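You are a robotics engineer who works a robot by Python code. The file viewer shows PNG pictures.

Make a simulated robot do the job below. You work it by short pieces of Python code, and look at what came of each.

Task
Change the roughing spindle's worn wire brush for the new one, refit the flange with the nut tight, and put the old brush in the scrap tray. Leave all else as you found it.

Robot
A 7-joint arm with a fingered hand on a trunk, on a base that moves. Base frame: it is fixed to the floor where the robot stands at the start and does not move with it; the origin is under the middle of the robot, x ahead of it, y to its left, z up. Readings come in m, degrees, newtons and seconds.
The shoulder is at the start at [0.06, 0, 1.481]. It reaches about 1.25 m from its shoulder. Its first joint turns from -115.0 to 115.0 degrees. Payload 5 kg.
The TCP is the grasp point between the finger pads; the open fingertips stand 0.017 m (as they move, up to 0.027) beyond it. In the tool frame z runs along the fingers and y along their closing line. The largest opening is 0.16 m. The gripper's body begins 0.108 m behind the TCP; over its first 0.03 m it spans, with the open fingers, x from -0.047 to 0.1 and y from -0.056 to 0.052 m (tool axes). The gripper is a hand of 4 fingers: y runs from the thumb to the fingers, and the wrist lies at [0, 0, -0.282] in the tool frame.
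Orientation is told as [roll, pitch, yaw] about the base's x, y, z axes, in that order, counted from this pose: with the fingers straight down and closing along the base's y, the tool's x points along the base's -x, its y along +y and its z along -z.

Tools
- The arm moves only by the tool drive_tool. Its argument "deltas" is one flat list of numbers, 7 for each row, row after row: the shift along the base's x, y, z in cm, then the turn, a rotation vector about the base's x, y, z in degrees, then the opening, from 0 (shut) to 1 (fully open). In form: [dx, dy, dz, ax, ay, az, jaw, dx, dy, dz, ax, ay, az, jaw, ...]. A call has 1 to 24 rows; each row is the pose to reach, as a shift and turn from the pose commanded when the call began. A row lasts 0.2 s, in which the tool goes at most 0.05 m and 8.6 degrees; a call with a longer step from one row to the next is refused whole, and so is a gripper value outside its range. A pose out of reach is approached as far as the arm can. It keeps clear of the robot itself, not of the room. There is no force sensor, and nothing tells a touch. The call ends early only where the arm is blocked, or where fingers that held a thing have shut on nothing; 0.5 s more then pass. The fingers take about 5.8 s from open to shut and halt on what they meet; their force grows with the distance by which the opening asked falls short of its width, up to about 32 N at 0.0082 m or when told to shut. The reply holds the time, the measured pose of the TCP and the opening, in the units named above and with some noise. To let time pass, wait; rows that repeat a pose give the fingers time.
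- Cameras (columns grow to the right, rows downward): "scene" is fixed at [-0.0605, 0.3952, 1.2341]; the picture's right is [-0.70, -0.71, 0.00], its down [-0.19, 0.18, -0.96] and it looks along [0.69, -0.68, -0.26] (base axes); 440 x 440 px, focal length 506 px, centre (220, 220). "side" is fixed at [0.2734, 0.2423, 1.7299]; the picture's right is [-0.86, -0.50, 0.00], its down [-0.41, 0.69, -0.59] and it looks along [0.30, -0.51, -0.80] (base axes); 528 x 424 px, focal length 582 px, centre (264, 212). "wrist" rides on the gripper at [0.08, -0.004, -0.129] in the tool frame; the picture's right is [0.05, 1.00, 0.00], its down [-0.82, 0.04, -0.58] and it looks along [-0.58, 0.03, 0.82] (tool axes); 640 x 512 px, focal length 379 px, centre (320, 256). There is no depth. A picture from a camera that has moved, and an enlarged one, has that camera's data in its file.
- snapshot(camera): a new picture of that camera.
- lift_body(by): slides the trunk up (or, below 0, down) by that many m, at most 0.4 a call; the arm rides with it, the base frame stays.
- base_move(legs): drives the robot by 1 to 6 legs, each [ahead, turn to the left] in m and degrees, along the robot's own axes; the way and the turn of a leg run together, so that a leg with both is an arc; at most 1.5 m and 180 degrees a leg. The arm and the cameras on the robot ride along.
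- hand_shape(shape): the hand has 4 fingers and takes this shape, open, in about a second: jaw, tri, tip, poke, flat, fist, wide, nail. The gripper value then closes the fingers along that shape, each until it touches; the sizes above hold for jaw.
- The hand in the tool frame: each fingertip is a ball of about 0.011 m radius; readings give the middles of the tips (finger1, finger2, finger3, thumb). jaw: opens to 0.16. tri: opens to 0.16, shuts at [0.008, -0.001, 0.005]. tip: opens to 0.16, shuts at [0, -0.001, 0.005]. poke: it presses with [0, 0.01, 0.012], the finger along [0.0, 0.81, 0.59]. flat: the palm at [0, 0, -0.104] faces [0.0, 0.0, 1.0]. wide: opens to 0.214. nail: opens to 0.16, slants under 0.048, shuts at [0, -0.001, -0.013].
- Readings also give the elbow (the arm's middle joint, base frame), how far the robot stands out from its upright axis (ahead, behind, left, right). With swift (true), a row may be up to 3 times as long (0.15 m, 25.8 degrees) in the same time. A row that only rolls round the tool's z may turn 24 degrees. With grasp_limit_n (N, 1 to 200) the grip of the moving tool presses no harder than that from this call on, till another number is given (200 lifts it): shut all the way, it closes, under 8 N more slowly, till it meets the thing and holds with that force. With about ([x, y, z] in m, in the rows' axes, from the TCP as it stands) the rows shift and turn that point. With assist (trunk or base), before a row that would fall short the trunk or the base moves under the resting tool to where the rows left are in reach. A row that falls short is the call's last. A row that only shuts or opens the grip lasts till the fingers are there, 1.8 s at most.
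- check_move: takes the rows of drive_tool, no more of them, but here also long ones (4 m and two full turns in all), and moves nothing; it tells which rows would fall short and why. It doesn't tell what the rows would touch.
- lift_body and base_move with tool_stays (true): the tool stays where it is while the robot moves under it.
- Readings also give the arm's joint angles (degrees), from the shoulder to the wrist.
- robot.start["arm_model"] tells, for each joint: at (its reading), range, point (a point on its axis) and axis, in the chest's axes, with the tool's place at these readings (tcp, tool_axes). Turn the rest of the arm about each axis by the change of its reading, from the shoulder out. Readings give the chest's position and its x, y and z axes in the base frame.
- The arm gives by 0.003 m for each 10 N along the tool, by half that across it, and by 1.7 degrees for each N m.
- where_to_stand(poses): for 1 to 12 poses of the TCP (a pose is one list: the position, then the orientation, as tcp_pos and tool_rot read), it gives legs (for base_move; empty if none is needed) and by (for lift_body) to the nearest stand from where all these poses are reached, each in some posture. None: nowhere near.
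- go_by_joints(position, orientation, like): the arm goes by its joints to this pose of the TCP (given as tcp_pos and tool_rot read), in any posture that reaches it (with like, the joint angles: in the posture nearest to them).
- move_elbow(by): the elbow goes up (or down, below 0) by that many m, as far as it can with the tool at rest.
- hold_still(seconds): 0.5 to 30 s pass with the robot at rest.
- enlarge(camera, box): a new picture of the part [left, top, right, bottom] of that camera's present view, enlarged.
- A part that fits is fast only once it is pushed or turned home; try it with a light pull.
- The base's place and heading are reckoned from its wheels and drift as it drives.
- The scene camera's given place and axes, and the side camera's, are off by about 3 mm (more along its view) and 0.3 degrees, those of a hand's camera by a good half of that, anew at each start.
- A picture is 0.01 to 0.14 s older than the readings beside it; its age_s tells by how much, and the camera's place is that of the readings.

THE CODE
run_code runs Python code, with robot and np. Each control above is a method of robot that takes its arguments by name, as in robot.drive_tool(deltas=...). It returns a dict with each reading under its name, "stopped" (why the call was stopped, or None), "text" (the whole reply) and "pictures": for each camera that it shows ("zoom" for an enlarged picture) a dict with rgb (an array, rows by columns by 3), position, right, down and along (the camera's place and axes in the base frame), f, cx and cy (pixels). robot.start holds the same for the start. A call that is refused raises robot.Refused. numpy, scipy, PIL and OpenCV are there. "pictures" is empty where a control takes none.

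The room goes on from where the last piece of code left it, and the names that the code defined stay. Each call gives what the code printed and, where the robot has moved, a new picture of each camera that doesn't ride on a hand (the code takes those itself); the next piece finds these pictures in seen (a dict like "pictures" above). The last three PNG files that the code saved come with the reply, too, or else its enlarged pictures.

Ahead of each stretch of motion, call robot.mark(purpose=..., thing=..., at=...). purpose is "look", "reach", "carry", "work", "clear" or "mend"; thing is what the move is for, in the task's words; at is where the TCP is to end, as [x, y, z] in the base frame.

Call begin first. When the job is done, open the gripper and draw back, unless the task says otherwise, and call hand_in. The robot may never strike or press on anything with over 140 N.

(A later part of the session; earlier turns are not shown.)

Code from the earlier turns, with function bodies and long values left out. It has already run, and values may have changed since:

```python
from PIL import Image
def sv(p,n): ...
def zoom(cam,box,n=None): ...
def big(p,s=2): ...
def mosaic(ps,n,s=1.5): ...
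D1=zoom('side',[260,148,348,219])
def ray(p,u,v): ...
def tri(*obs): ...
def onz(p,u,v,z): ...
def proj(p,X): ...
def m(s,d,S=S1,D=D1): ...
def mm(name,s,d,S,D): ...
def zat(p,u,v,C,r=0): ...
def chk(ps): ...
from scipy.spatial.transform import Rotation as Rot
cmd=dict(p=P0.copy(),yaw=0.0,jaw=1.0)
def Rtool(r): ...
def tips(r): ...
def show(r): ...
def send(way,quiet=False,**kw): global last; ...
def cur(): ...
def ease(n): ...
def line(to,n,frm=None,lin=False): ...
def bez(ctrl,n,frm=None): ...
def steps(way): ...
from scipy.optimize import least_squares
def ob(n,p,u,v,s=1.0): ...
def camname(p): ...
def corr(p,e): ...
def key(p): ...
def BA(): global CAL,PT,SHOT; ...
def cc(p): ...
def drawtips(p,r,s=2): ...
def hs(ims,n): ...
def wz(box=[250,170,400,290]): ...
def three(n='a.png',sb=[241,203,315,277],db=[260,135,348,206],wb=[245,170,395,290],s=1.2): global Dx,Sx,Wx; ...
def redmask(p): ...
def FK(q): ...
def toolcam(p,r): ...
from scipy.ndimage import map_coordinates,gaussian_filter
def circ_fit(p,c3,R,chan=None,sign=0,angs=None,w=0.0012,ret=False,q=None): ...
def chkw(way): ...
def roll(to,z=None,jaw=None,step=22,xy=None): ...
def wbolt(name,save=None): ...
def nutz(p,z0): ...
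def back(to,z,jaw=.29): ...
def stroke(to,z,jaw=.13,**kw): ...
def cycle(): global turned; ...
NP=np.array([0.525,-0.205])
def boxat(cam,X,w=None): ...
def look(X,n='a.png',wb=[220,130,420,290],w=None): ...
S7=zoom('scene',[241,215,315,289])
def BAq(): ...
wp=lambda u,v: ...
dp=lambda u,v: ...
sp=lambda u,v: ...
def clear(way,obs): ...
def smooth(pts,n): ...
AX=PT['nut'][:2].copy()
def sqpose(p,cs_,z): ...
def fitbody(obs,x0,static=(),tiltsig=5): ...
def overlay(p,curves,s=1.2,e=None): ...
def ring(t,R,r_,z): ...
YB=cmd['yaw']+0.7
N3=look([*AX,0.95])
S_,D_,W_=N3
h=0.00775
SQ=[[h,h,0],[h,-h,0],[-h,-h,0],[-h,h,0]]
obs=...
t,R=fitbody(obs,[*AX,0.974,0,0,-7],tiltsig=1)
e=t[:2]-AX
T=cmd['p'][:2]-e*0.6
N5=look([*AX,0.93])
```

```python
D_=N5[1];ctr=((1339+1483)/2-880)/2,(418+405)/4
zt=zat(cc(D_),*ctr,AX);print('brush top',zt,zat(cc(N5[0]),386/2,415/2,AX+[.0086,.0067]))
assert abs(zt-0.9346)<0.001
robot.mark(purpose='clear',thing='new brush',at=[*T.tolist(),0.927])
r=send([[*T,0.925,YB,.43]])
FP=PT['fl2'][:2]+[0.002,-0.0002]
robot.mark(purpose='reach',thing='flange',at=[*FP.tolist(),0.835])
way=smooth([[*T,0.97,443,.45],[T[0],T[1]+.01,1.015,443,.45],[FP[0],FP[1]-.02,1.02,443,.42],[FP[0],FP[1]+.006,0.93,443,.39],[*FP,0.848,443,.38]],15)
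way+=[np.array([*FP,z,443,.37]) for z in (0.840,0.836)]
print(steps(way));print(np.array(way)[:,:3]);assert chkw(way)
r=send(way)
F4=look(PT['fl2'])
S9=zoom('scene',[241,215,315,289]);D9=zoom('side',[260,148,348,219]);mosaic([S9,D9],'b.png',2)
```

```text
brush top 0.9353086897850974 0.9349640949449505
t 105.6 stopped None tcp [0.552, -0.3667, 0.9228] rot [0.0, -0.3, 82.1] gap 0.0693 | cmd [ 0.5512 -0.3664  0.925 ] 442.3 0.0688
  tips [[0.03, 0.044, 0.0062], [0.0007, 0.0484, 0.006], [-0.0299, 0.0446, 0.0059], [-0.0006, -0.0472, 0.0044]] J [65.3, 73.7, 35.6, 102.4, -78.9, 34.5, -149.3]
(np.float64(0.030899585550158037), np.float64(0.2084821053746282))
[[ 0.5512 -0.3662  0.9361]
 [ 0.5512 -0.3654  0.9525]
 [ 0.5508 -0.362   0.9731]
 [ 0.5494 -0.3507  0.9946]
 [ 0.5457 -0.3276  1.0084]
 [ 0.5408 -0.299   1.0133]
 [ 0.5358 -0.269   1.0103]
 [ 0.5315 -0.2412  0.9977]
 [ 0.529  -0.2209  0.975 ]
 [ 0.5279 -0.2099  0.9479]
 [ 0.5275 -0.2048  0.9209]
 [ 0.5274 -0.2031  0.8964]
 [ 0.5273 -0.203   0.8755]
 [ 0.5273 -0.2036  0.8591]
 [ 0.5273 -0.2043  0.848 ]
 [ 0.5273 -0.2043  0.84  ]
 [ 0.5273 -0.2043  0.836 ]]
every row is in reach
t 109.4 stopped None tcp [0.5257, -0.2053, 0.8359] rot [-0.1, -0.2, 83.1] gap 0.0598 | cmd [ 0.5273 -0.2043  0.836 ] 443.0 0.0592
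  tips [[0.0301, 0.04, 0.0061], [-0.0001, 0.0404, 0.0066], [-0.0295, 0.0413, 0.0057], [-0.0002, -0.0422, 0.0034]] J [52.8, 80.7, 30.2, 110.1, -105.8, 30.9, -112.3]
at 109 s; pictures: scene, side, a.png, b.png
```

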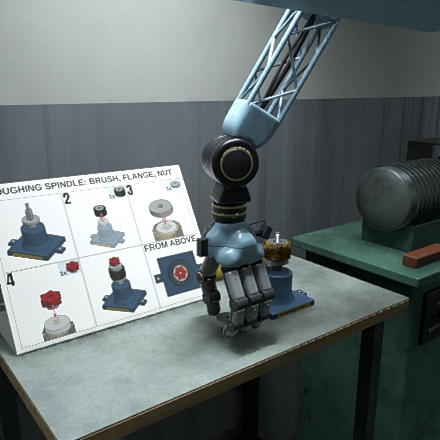

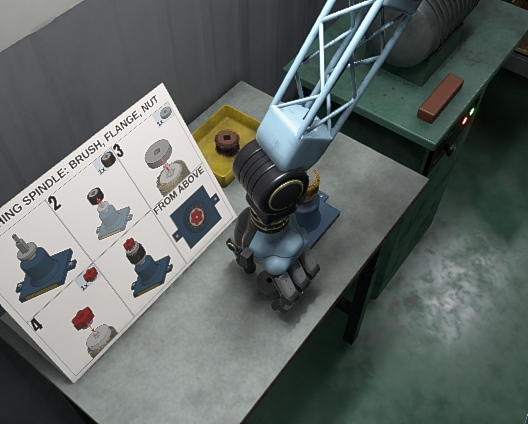

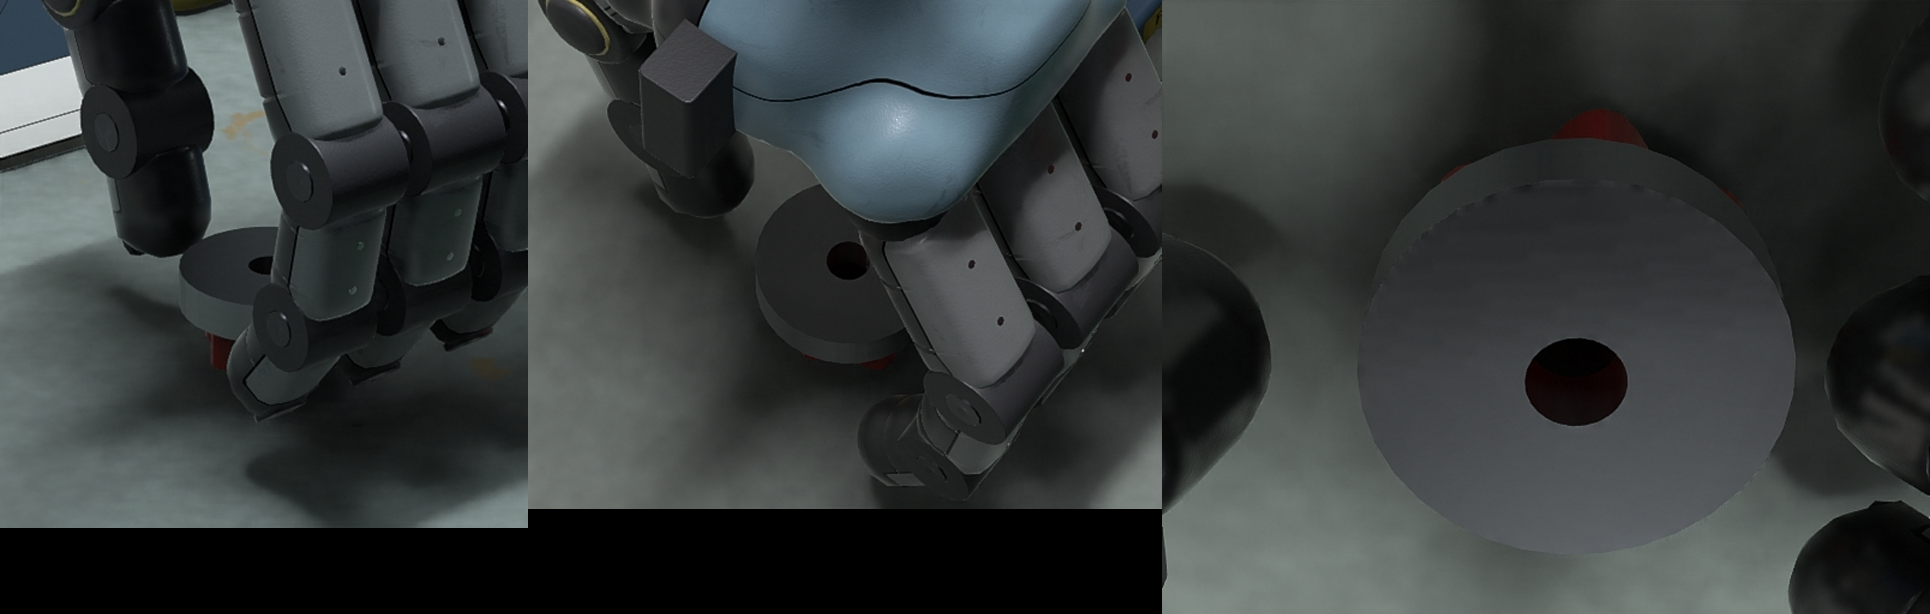

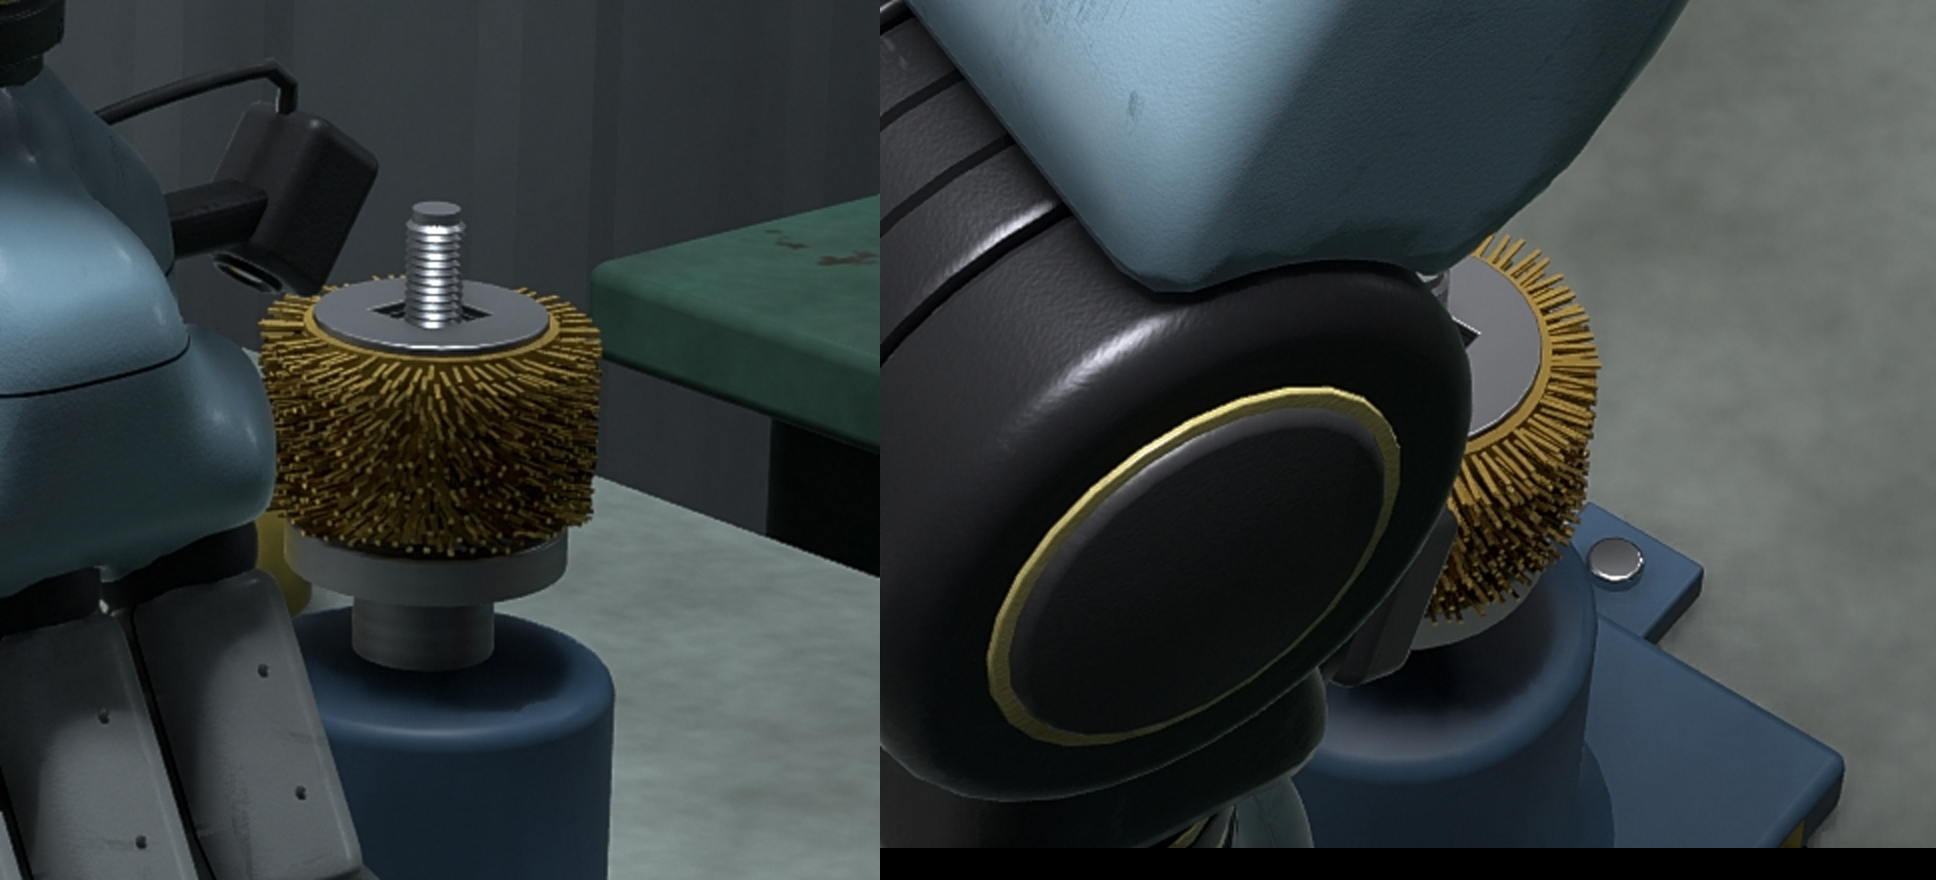

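```python
r=send([[*FP,0.836,443,.12]],grasp_limit_n=15)
F5=look(PT['fl2'])
```

```text
t 110.9 stopped None tcp [0.5262, -0.2054, 0.8362] rot [-0.1, -0.1, 83.1] gap 0.0354 | cmd [ 0.5273 -0.2043  0.836 ] 443.0 0.0192
  tips [[0.0298, 0.0205, 0.0037], [-0.0008, 0.0346, 0.0074], [-0.0295, 0.0218, 0.0038], [-0.0001, -0.0288, 0.0026]] J [52.8, 80.6, 30.2, 110.0, -105.7, 30.9, -112.3]
at 111 s; pictures: scene, side, a.png
```

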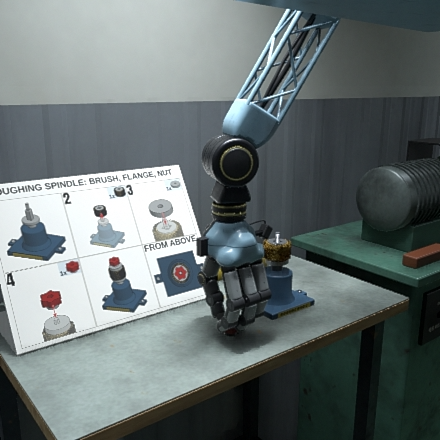

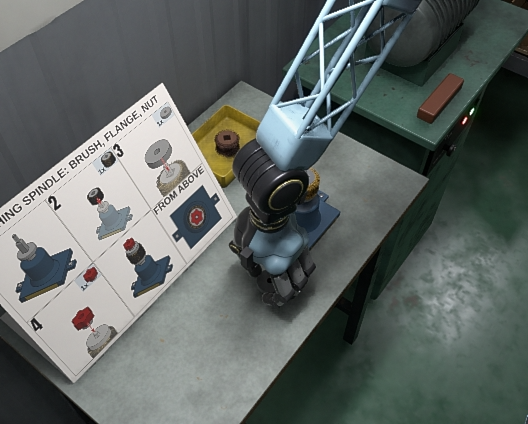

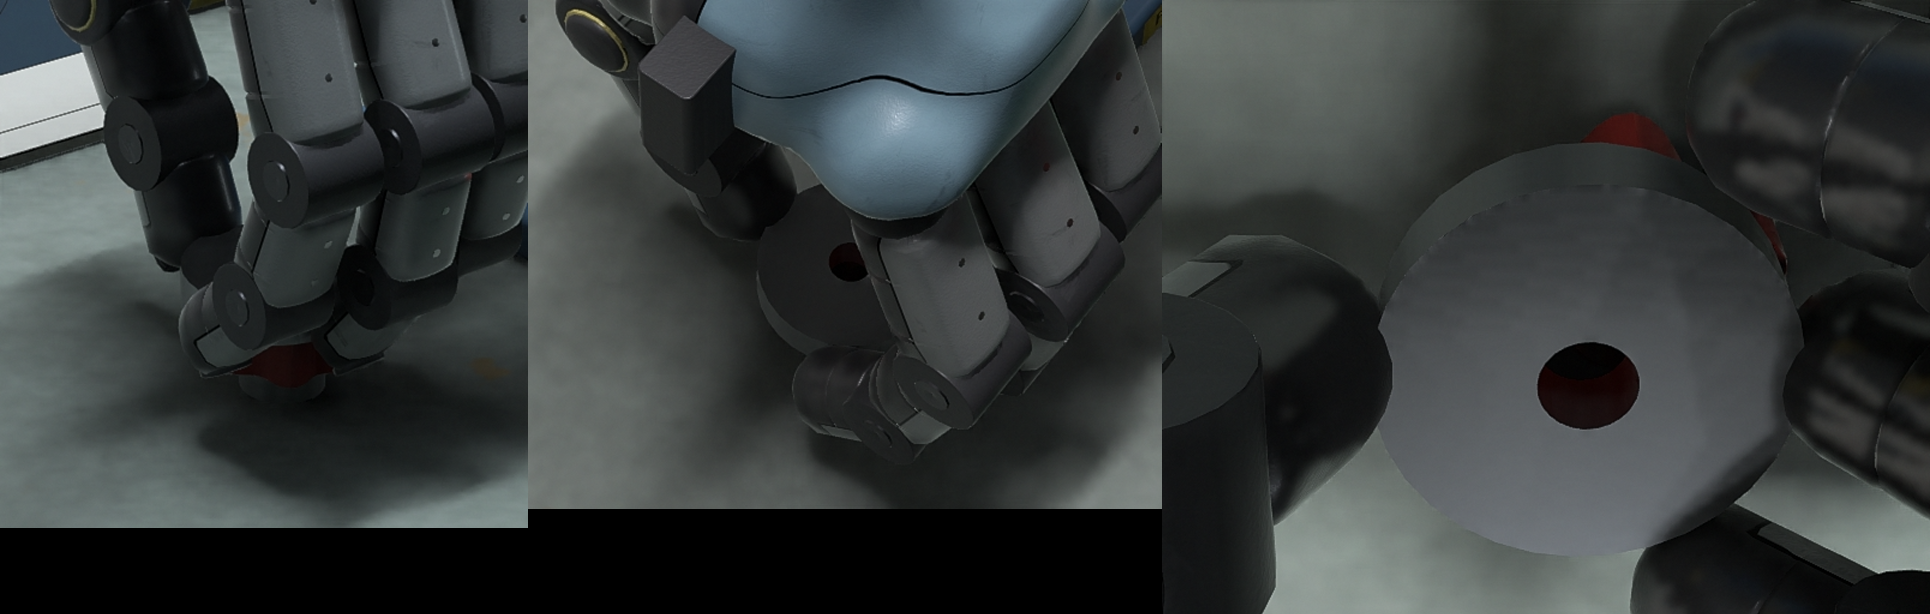

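```python
T=AX+[0.0026,-0.0003]
robot.mark(purpose='carry',thing='flange',at=[*T.tolist(),0.951])
way=[np.array([*FP,0.839,443,.12])]
bak=dict(cmd);cmd['p']=way[0][:3]
way+=smooth([[*FP,0.89,443,.12],[FP[0],FP[1]+.004,0.97,443,.12],[.535,-.27,1.02,443,.12],[T[0],T[1]+.006,1.015,443,.12],[*T,0.980,443,.12]],15)+[np.array([*T,0.974,443,.12])]
cmd.update(bak);print(steps(way));print(np.array(way)[-7:,:3]);assert chkw(way)
r=send(way)
F6=look([*AX,0.96])
def gam(p,s=2,g=0.6): return (255*(big(p,s)/255.)**g).astype('uint8')
hs([gam(Sx),gam(Dx)],'b.png');hs([gam(Wx)],'c.png')
```

```text
(np.float64(0.02741826488257519), np.float64(2.2737367544323206e-13))
[[ 0.5395 -0.2935  1.0125]
 [ 0.5433 -0.3175  1.0134]
 [ 0.5466 -0.3386  1.0097]
 [ 0.549  -0.3546  1.0009]
 [ 0.5502 -0.3633  0.9894]
 [ 0.5504 -0.3662  0.98  ]
 [ 0.5504 -0.3662  0.974 ]]
every row is in reach
t 114.9 stopped None tcp [0.5512, -0.3675, 0.9735] rot [-0.1, -0.1, 83.2] gap 0.0326 | cmd [ 0.5504 -0.3662  0.974 ] 443.0 0.0192
  tips [[0.0299, 0.0194, 0.0034], [-0.0003, 0.035, 0.008], [-0.03, 0.0185, 0.0047], [0.0, -0.0302, 0.0044]] J [67.1, 69.3, 38.2, 105.5, -75.8, 36.4, -152.1]
at 115 s; pictures: scene, side, a.png, b.png, c.png
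```

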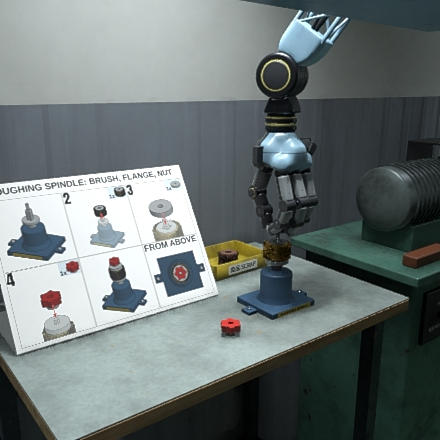

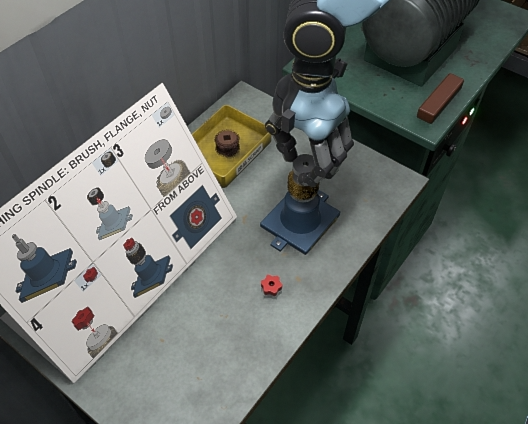

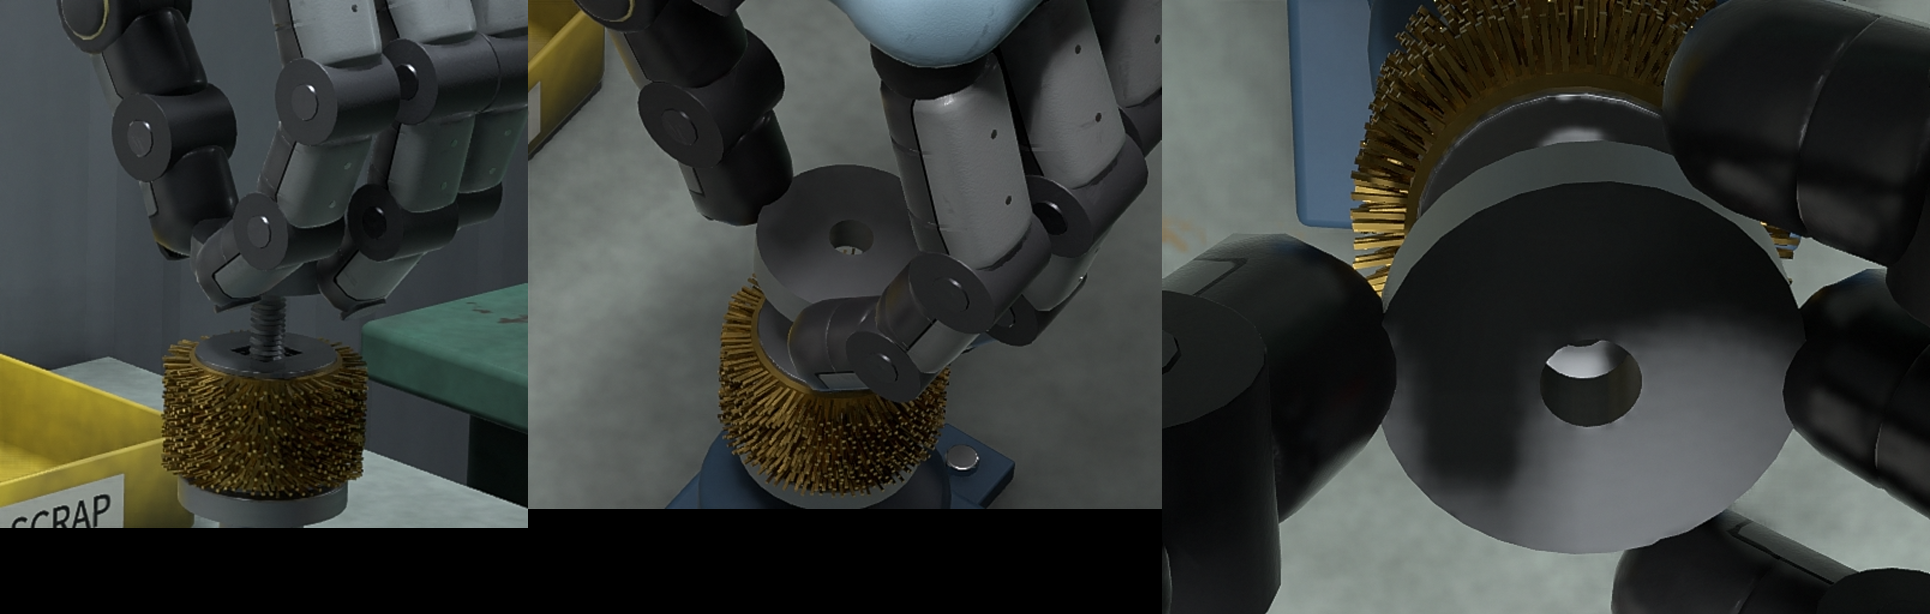

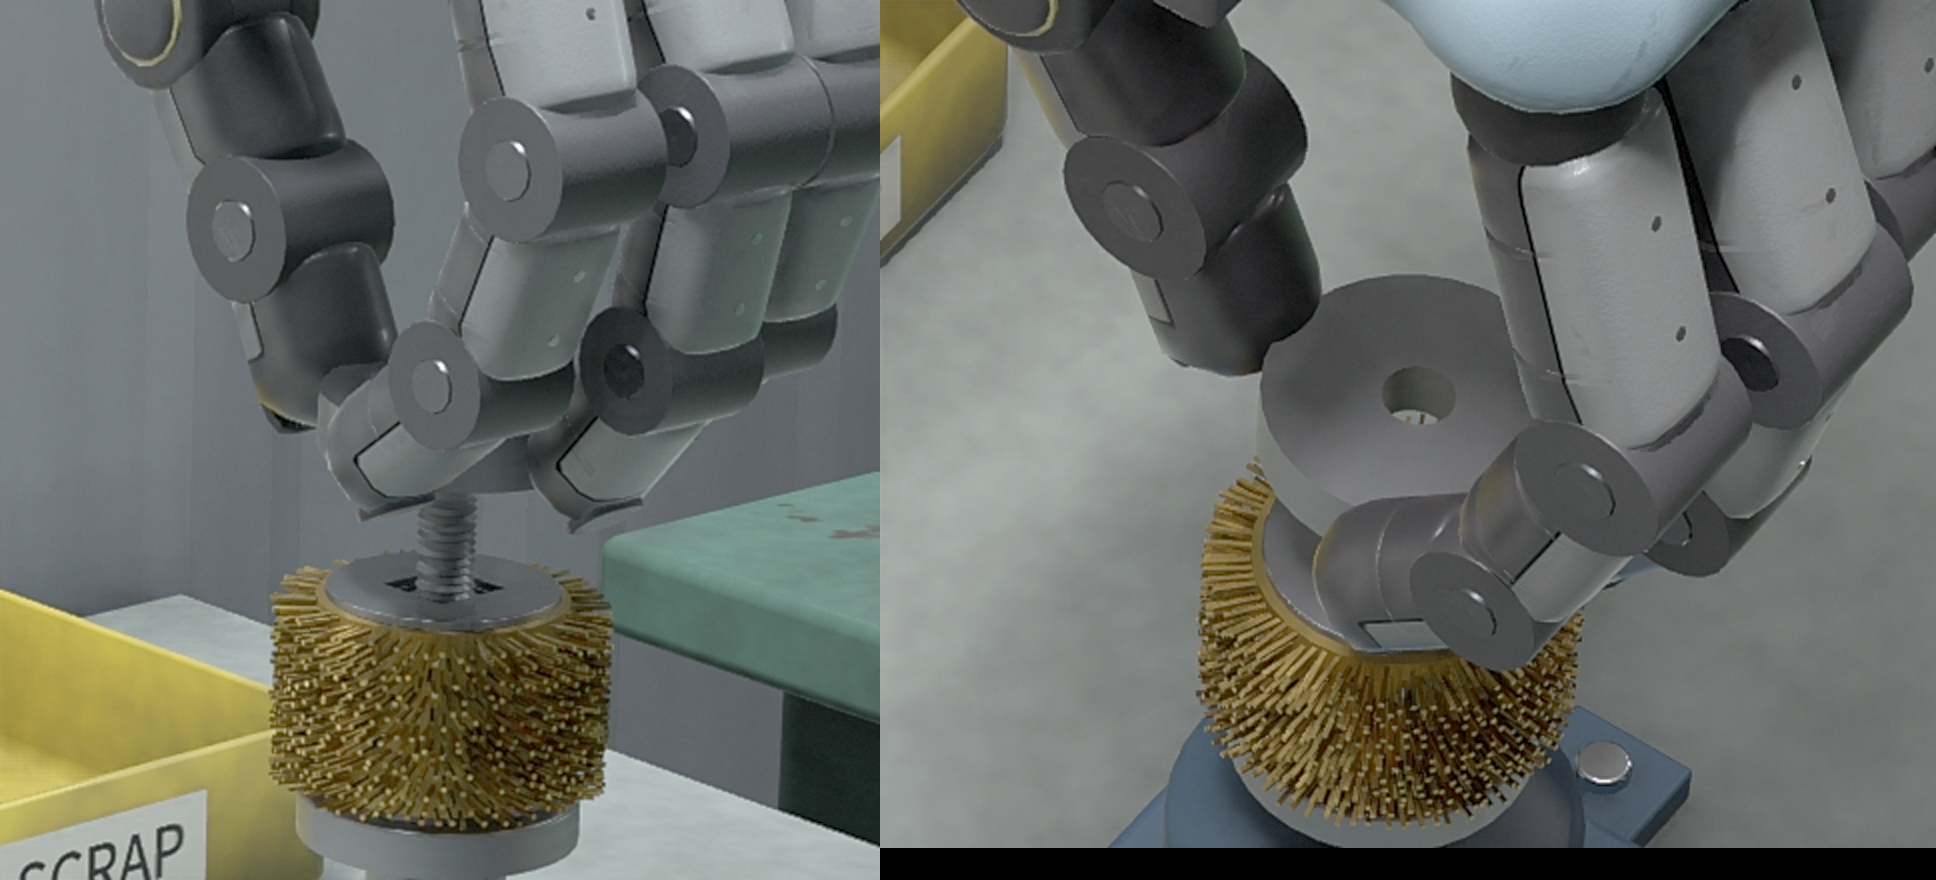

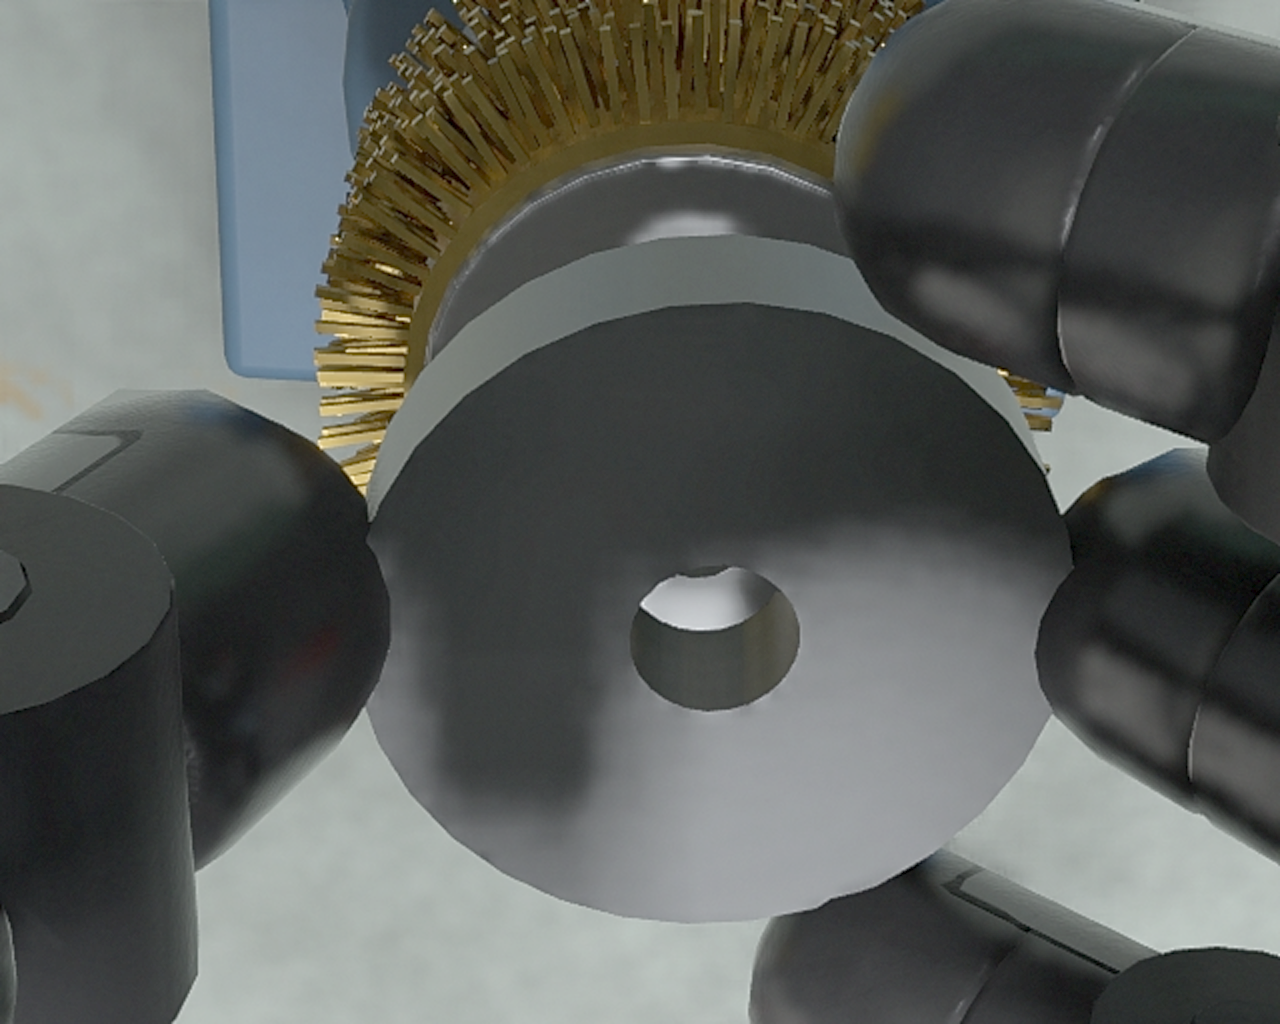

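```python
I3=Rot.identity()
def fitrings(E,x0,tiltsig=5):
    """E: (pic, radius, z, static centre or None, [pixels])"""
    def cams(p,x):
        c=camname(p);return corr(p,CAL[c]+(x[5:11] if c=='wrist' else 0))
    def body(x): return np.array(x0)+x[:3]*1e-3,Rot.from_rotvec(np.radians([x[3],x[4],0]))
    def f(x):
        t,R=body(x);r=[]
        for p,rad,z,st,px in E:
            q=cams(p,x);c,Rr=(t+R.apply([0,0,z]),R) if st is None else (np.array([*st,z]),I3);n=Rr.apply([0,0,1])
            if rad>0.02 and st is None: rad=rad+x[11]*1e-3
            for u,v in px:
                o,d=ray(q,u,v);P=o+d*((c-o)@n)/(d@n);e=(P-c)/np.linalg.norm(P-c);Q=c+e*rad;tg=np.cross(n,e)
                a=proj(q,Q);b=proj(q,Q+tg*1e-4)-a;b/=np.linalg.norm(b);w=np.array([u,v])-a;r.append((w[0]*b[1]-w[1]*b[0])/0.6)
        return np.r_[r,x[5:8]/.9,x[8:11]/.15,x[3:5]/tiltsig,x[11]/.2]
    o=least_squares(f,np.zeros(12),loss='soft_l1',f_scale=2);t,R=body(o.x);sdv=np.sqrt(np.diag(np.linalg.inv(o.jac.T@o.jac)))
    print('centre',t,'off axis mm',(t[:2]-AX)*1e3,'tilt',o.x[3:5],'sd',sdv[:5].round(2),'cost',2*o.cost,len(o.fun),'shot',o.x[5:].round(2));print(o.fun[:-9].round(1));return t,R
h2=lambda L,ox=0:[((u-ox)/2,v/2) for u,v in L]
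S_,D_,W_=F6;Ro,Rh,th=.0232,.0054,-.0102
E=[(S_,Ro,0,None,h2([(340,371),(364,364)])),(S_,Ro,th,None,h2([(480,493),(520,490),(450,492)])),
(D_,Ro,0,None,h2([(1420,274),(1360,284),(1490,288),(1261,395),(1290,466),(1330,499)],880)),(D_,Rh,0,None,h2([(1381,395),(1455,396),(1418,366),(1418,424)],880)),(D_,Rh,th,None,h2([(1415,409)],880)),
(W_,Ro,0,None,h2([(740,302),(600,320),(450,411),(880,333),(1000,425),(700,922),(500,859),(1000,795),(400,776)])),(W_,Ro,th,None,h2([(720,235),(560,268),(430,376),(830,252)])),
(W_,Rh,0,None,h2([(630,638),(800,635),(715,565),(712,711)])),(W_,Rh,th,None,h2([(705,631),(660,619),(760,612)])),(W_,.004,0.9527,AX,h2([(700,578),(680,575),(725,573)]))]
t,R=fitrings(E,[*AX,0.968]);b=t+R.apply([0,0,th]);print('bottom',b,(b[:2]-AX)*1e3)
cv=[ring(t,R,Ro,0),ring(t,R,Ro,th),ring(t,R,Rh,0),ring(np.array([*AX,.9527]),I3,.004,0)]
hs([overlay(S_,cv,2),overlay(D_,cv,2)],'a.png')
S10=zoom('scene',boxat('scene',[*NP,0.81]));D10=zoom('side',boxat('side',[*NP,0.81]));mosaic([S10,D10],'b.png',2)
```

```text
centre [ 0.547  -0.3664  0.9684] off axis mm [-0.7731 -0.5399] tilt [-0.2566 -0.8492] sd [0.1  0.07 0.08 0.28 0.26] cost 98.49376452356708 48 shot [ 0.18 -0.56 -1.37  0.25  0.01 -0.01 -0.21]
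[ 1.2  1.2 -0.8 -0.5 -0.4 -1.9  1.3 -3.1  1.4 -1.  -2.9  0.2  0.2 -1.2
  0.3 -3.3 -1.3 -1.6  1.5 -0.8  4.5  0.1  4.9  0.5 -2.5 -0.4 -0.4  4.4
 -0.3 -0.3 -0.6 -0.6 -0.8 -2.  -2.9 -0.3  0.5  0.8 -0.1]
bottom [ 0.5472 -0.3664  0.9582] [-0.6219 -0.5856]
at 115 s; pictures: a.png, b.png
```

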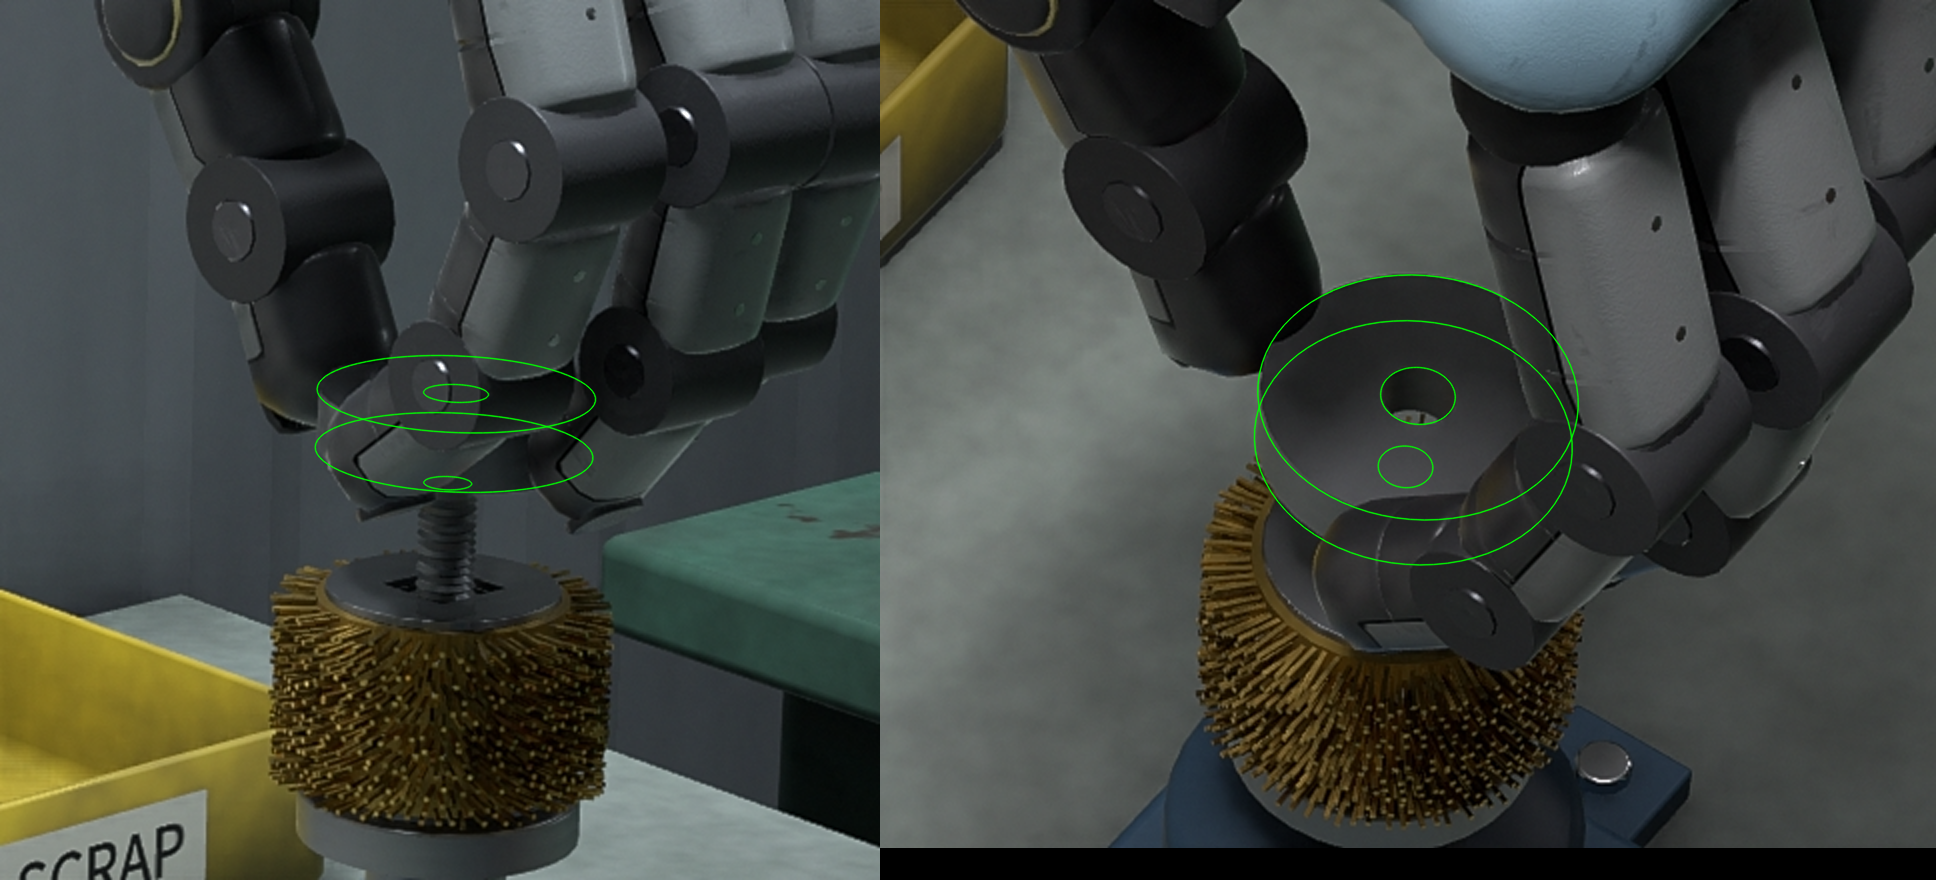

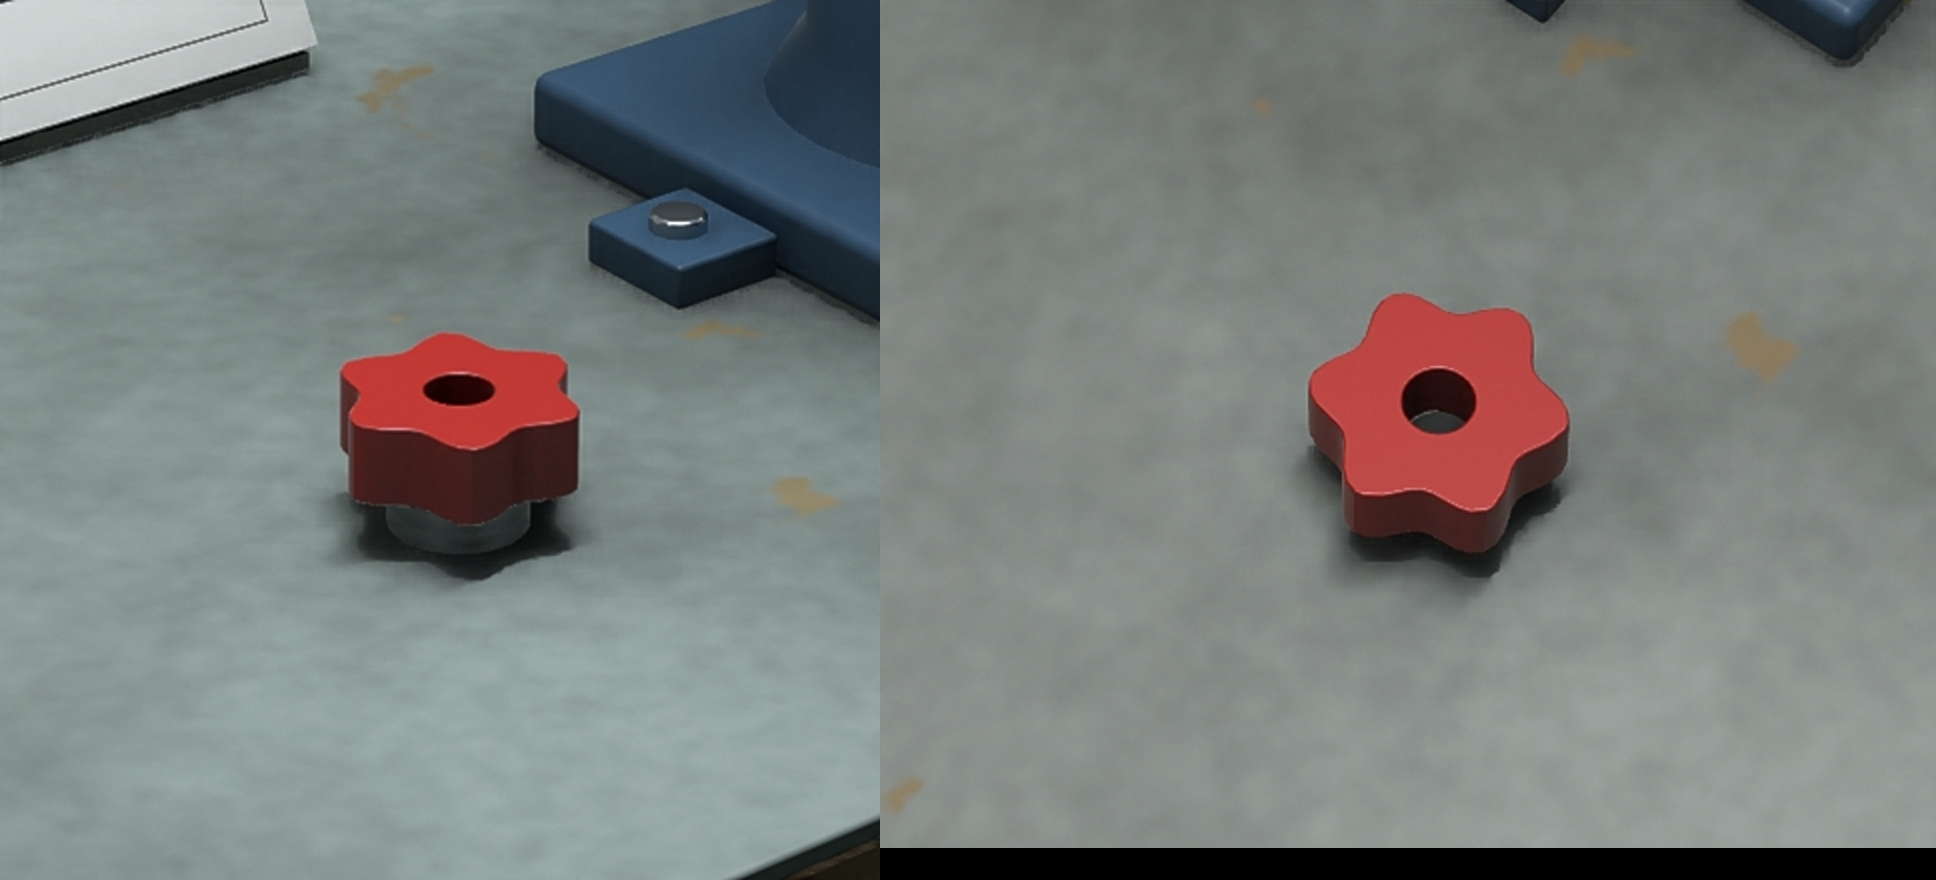

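```python
T=cmd['p'][:2]+[.0006,.0006]
r=send([[*T,z,443,.12] for z in (0.9725,0.9705,0.9685,0.9665,0.9645,0.962)])
F7=look([*AX,0.95])
```

```text
t 116.4 stopped None tcp [0.5511, -0.3664, 0.9594] rot [-0.1, -0.2, 83.0] gap 0.0326 | cmd [ 0.551  -0.3656  0.962 ] 443.0 0.0192
  tips [[0.0299, 0.0194, 0.0034], [-0.0003, 0.035, 0.008], [-0.03, 0.0185, 0.0047], [0.0, -0.0302, 0.0044]] J [66.3, 70.4, 37.3, 104.7, -76.6, 35.7, -151.5]
at 116 s; pictures: scene, side, a.png
```

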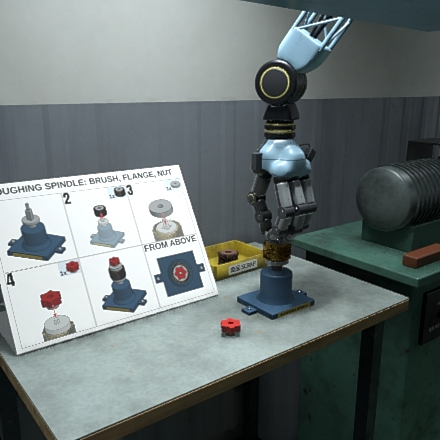

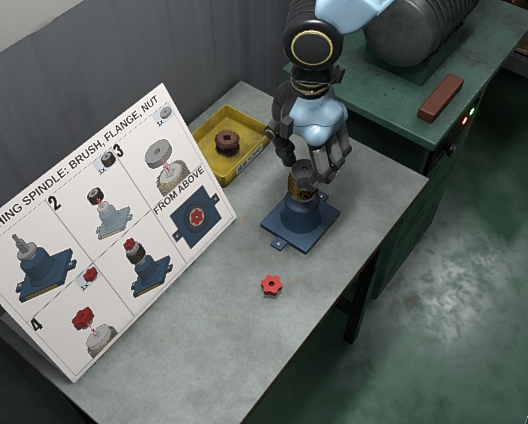

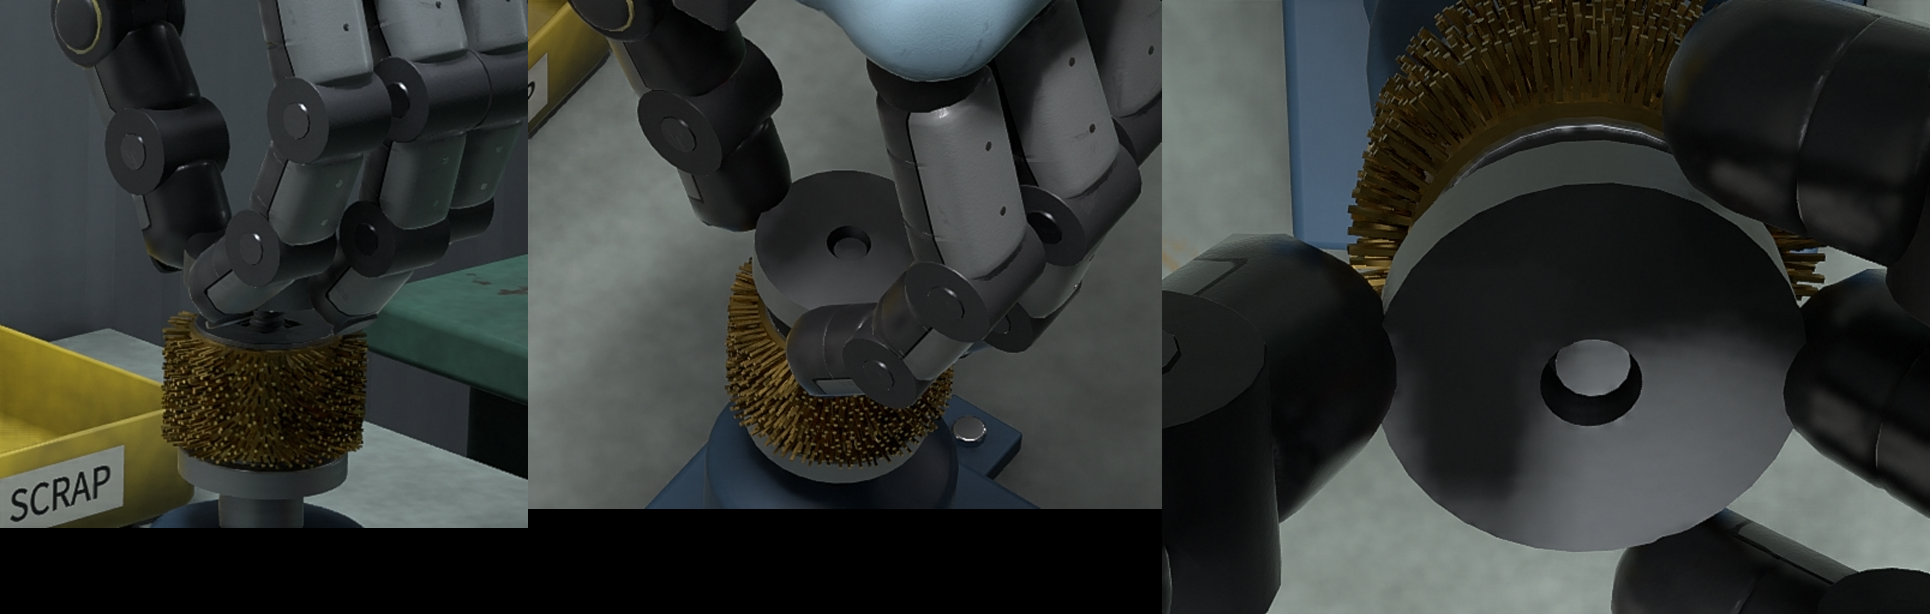

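```python
r=send([[*T,z,443,.12] for z in (0.959,0.955,0.952,0.9505)])
robot.mark(purpose='clear',thing='flange',at=[*T.tolist(),0.9505])
r=send([[*T,0.9505,443,.36]])
F8=look([*AX,0.945],'b.png')
NT=tri((cc(S10),459/2,389/2),(cc(D10),(1438.5-880)/2,400.5/2));print(NT);NT=NT[0]
def lobes(p,c,rad=0.0175):
    a=np.radians(np.arange(0,360,2.));uv=proj(cc(p),c+np.c_[rad*np.cos(a),rad*np.sin(a),0*a]);im=np.asarray(p['rgb']).astype(float);g=im[...,0]-im[...,1]
    v=map_coordinates(g,[uv[:,1]-.5,uv[:,0]-.5],order=1);return np.degrees(np.angle((v*np.exp(6j*a)).sum()))/6%60
la=lobes(D10,NT);print('lobes',la,lobes(D1,PT['nut']))
YN=420+la;NP=NT[:2]+[0.0015,-0.0002]
robot.mark(purpose='reach',thing='nut',at=[*NP.tolist(),0.822])
way=smooth([[*T,0.98,443,.38],[T[0],T[1]+.01,1.015,443,.38],[NP[0],NP[1]-.02,1.02,YN,.35],[NP[0],NP[1]+.008,0.93,YN,.31],[*NP,0.836,YN,.30]],15)
way+=[np.array([*NP,z,YN,.29]) for z in (0.827,0.8225)]
print(steps(way));assert chkw(way)
r=send(way)
U0=look(NT)
S9=zoom('scene',[241,215,315,289]);mosaic([S7,S9],'c.png',2)
```

```text
t 117.4 stopped None tcp [0.5519, -0.3659, 0.9531] rot [0.0, -0.4, 83.2] gap 0.0327 | cmd [ 0.551  -0.3656  0.9505] 443.0 0.0192
  tips [[0.0299, 0.0194, 0.0034], [-0.0007, 0.0347, 0.0072], [-0.03, 0.0185, 0.0047], [0.0, -0.0302, 0.0044]] J [65.9, 71.0, 36.8, 104.2, -76.7, 35.6, -151.5]
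t 119.1 stopped None tcp [0.5515, -0.3657, 0.9488] rot [-0.1, -0.2, 83.1] gap 0.0585 | cmd [ 0.551  -0.3656  0.9505] 443.0 0.0576
  tips [[0.0295, 0.0401, 0.0055], [0.0002, 0.0416, 0.0071], [-0.0302, 0.0397, 0.0054], [0.0003, -0.0411, 0.0039]] J [65.9, 71.2, 36.5, 104.2, -77.2, 35.1, -151.1]
(array([ 0.5217, -0.2052,  0.8206]), [6.856907101593783e-05, 6.856907101612291e-05])
lobes 20.162315621185826 22.557670358252764
(np.float64(0.029997751534338618), np.float64(0.5712662604625507))
every row is in reach
t 122.9 stopped None tcp [0.523, -0.2052, 0.8212] rot [0.0, -0.1, 80.3] gap 0.0466 | cmd [ 0.5232 -0.2054  0.8225] 440.2 0.0464
  tips [[0.0293, 0.0335, 0.0056], [-0.0005, 0.0331, 0.0064], [-0.0303, 0.0338, 0.0061], [0.0001, -0.036, 0.004]] J [51.8, 81.3, 28.7, 109.3, -106.9, 29.7, -108.0]
at 123 s; pictures: scene, side, b.png, a.png, c.png
```

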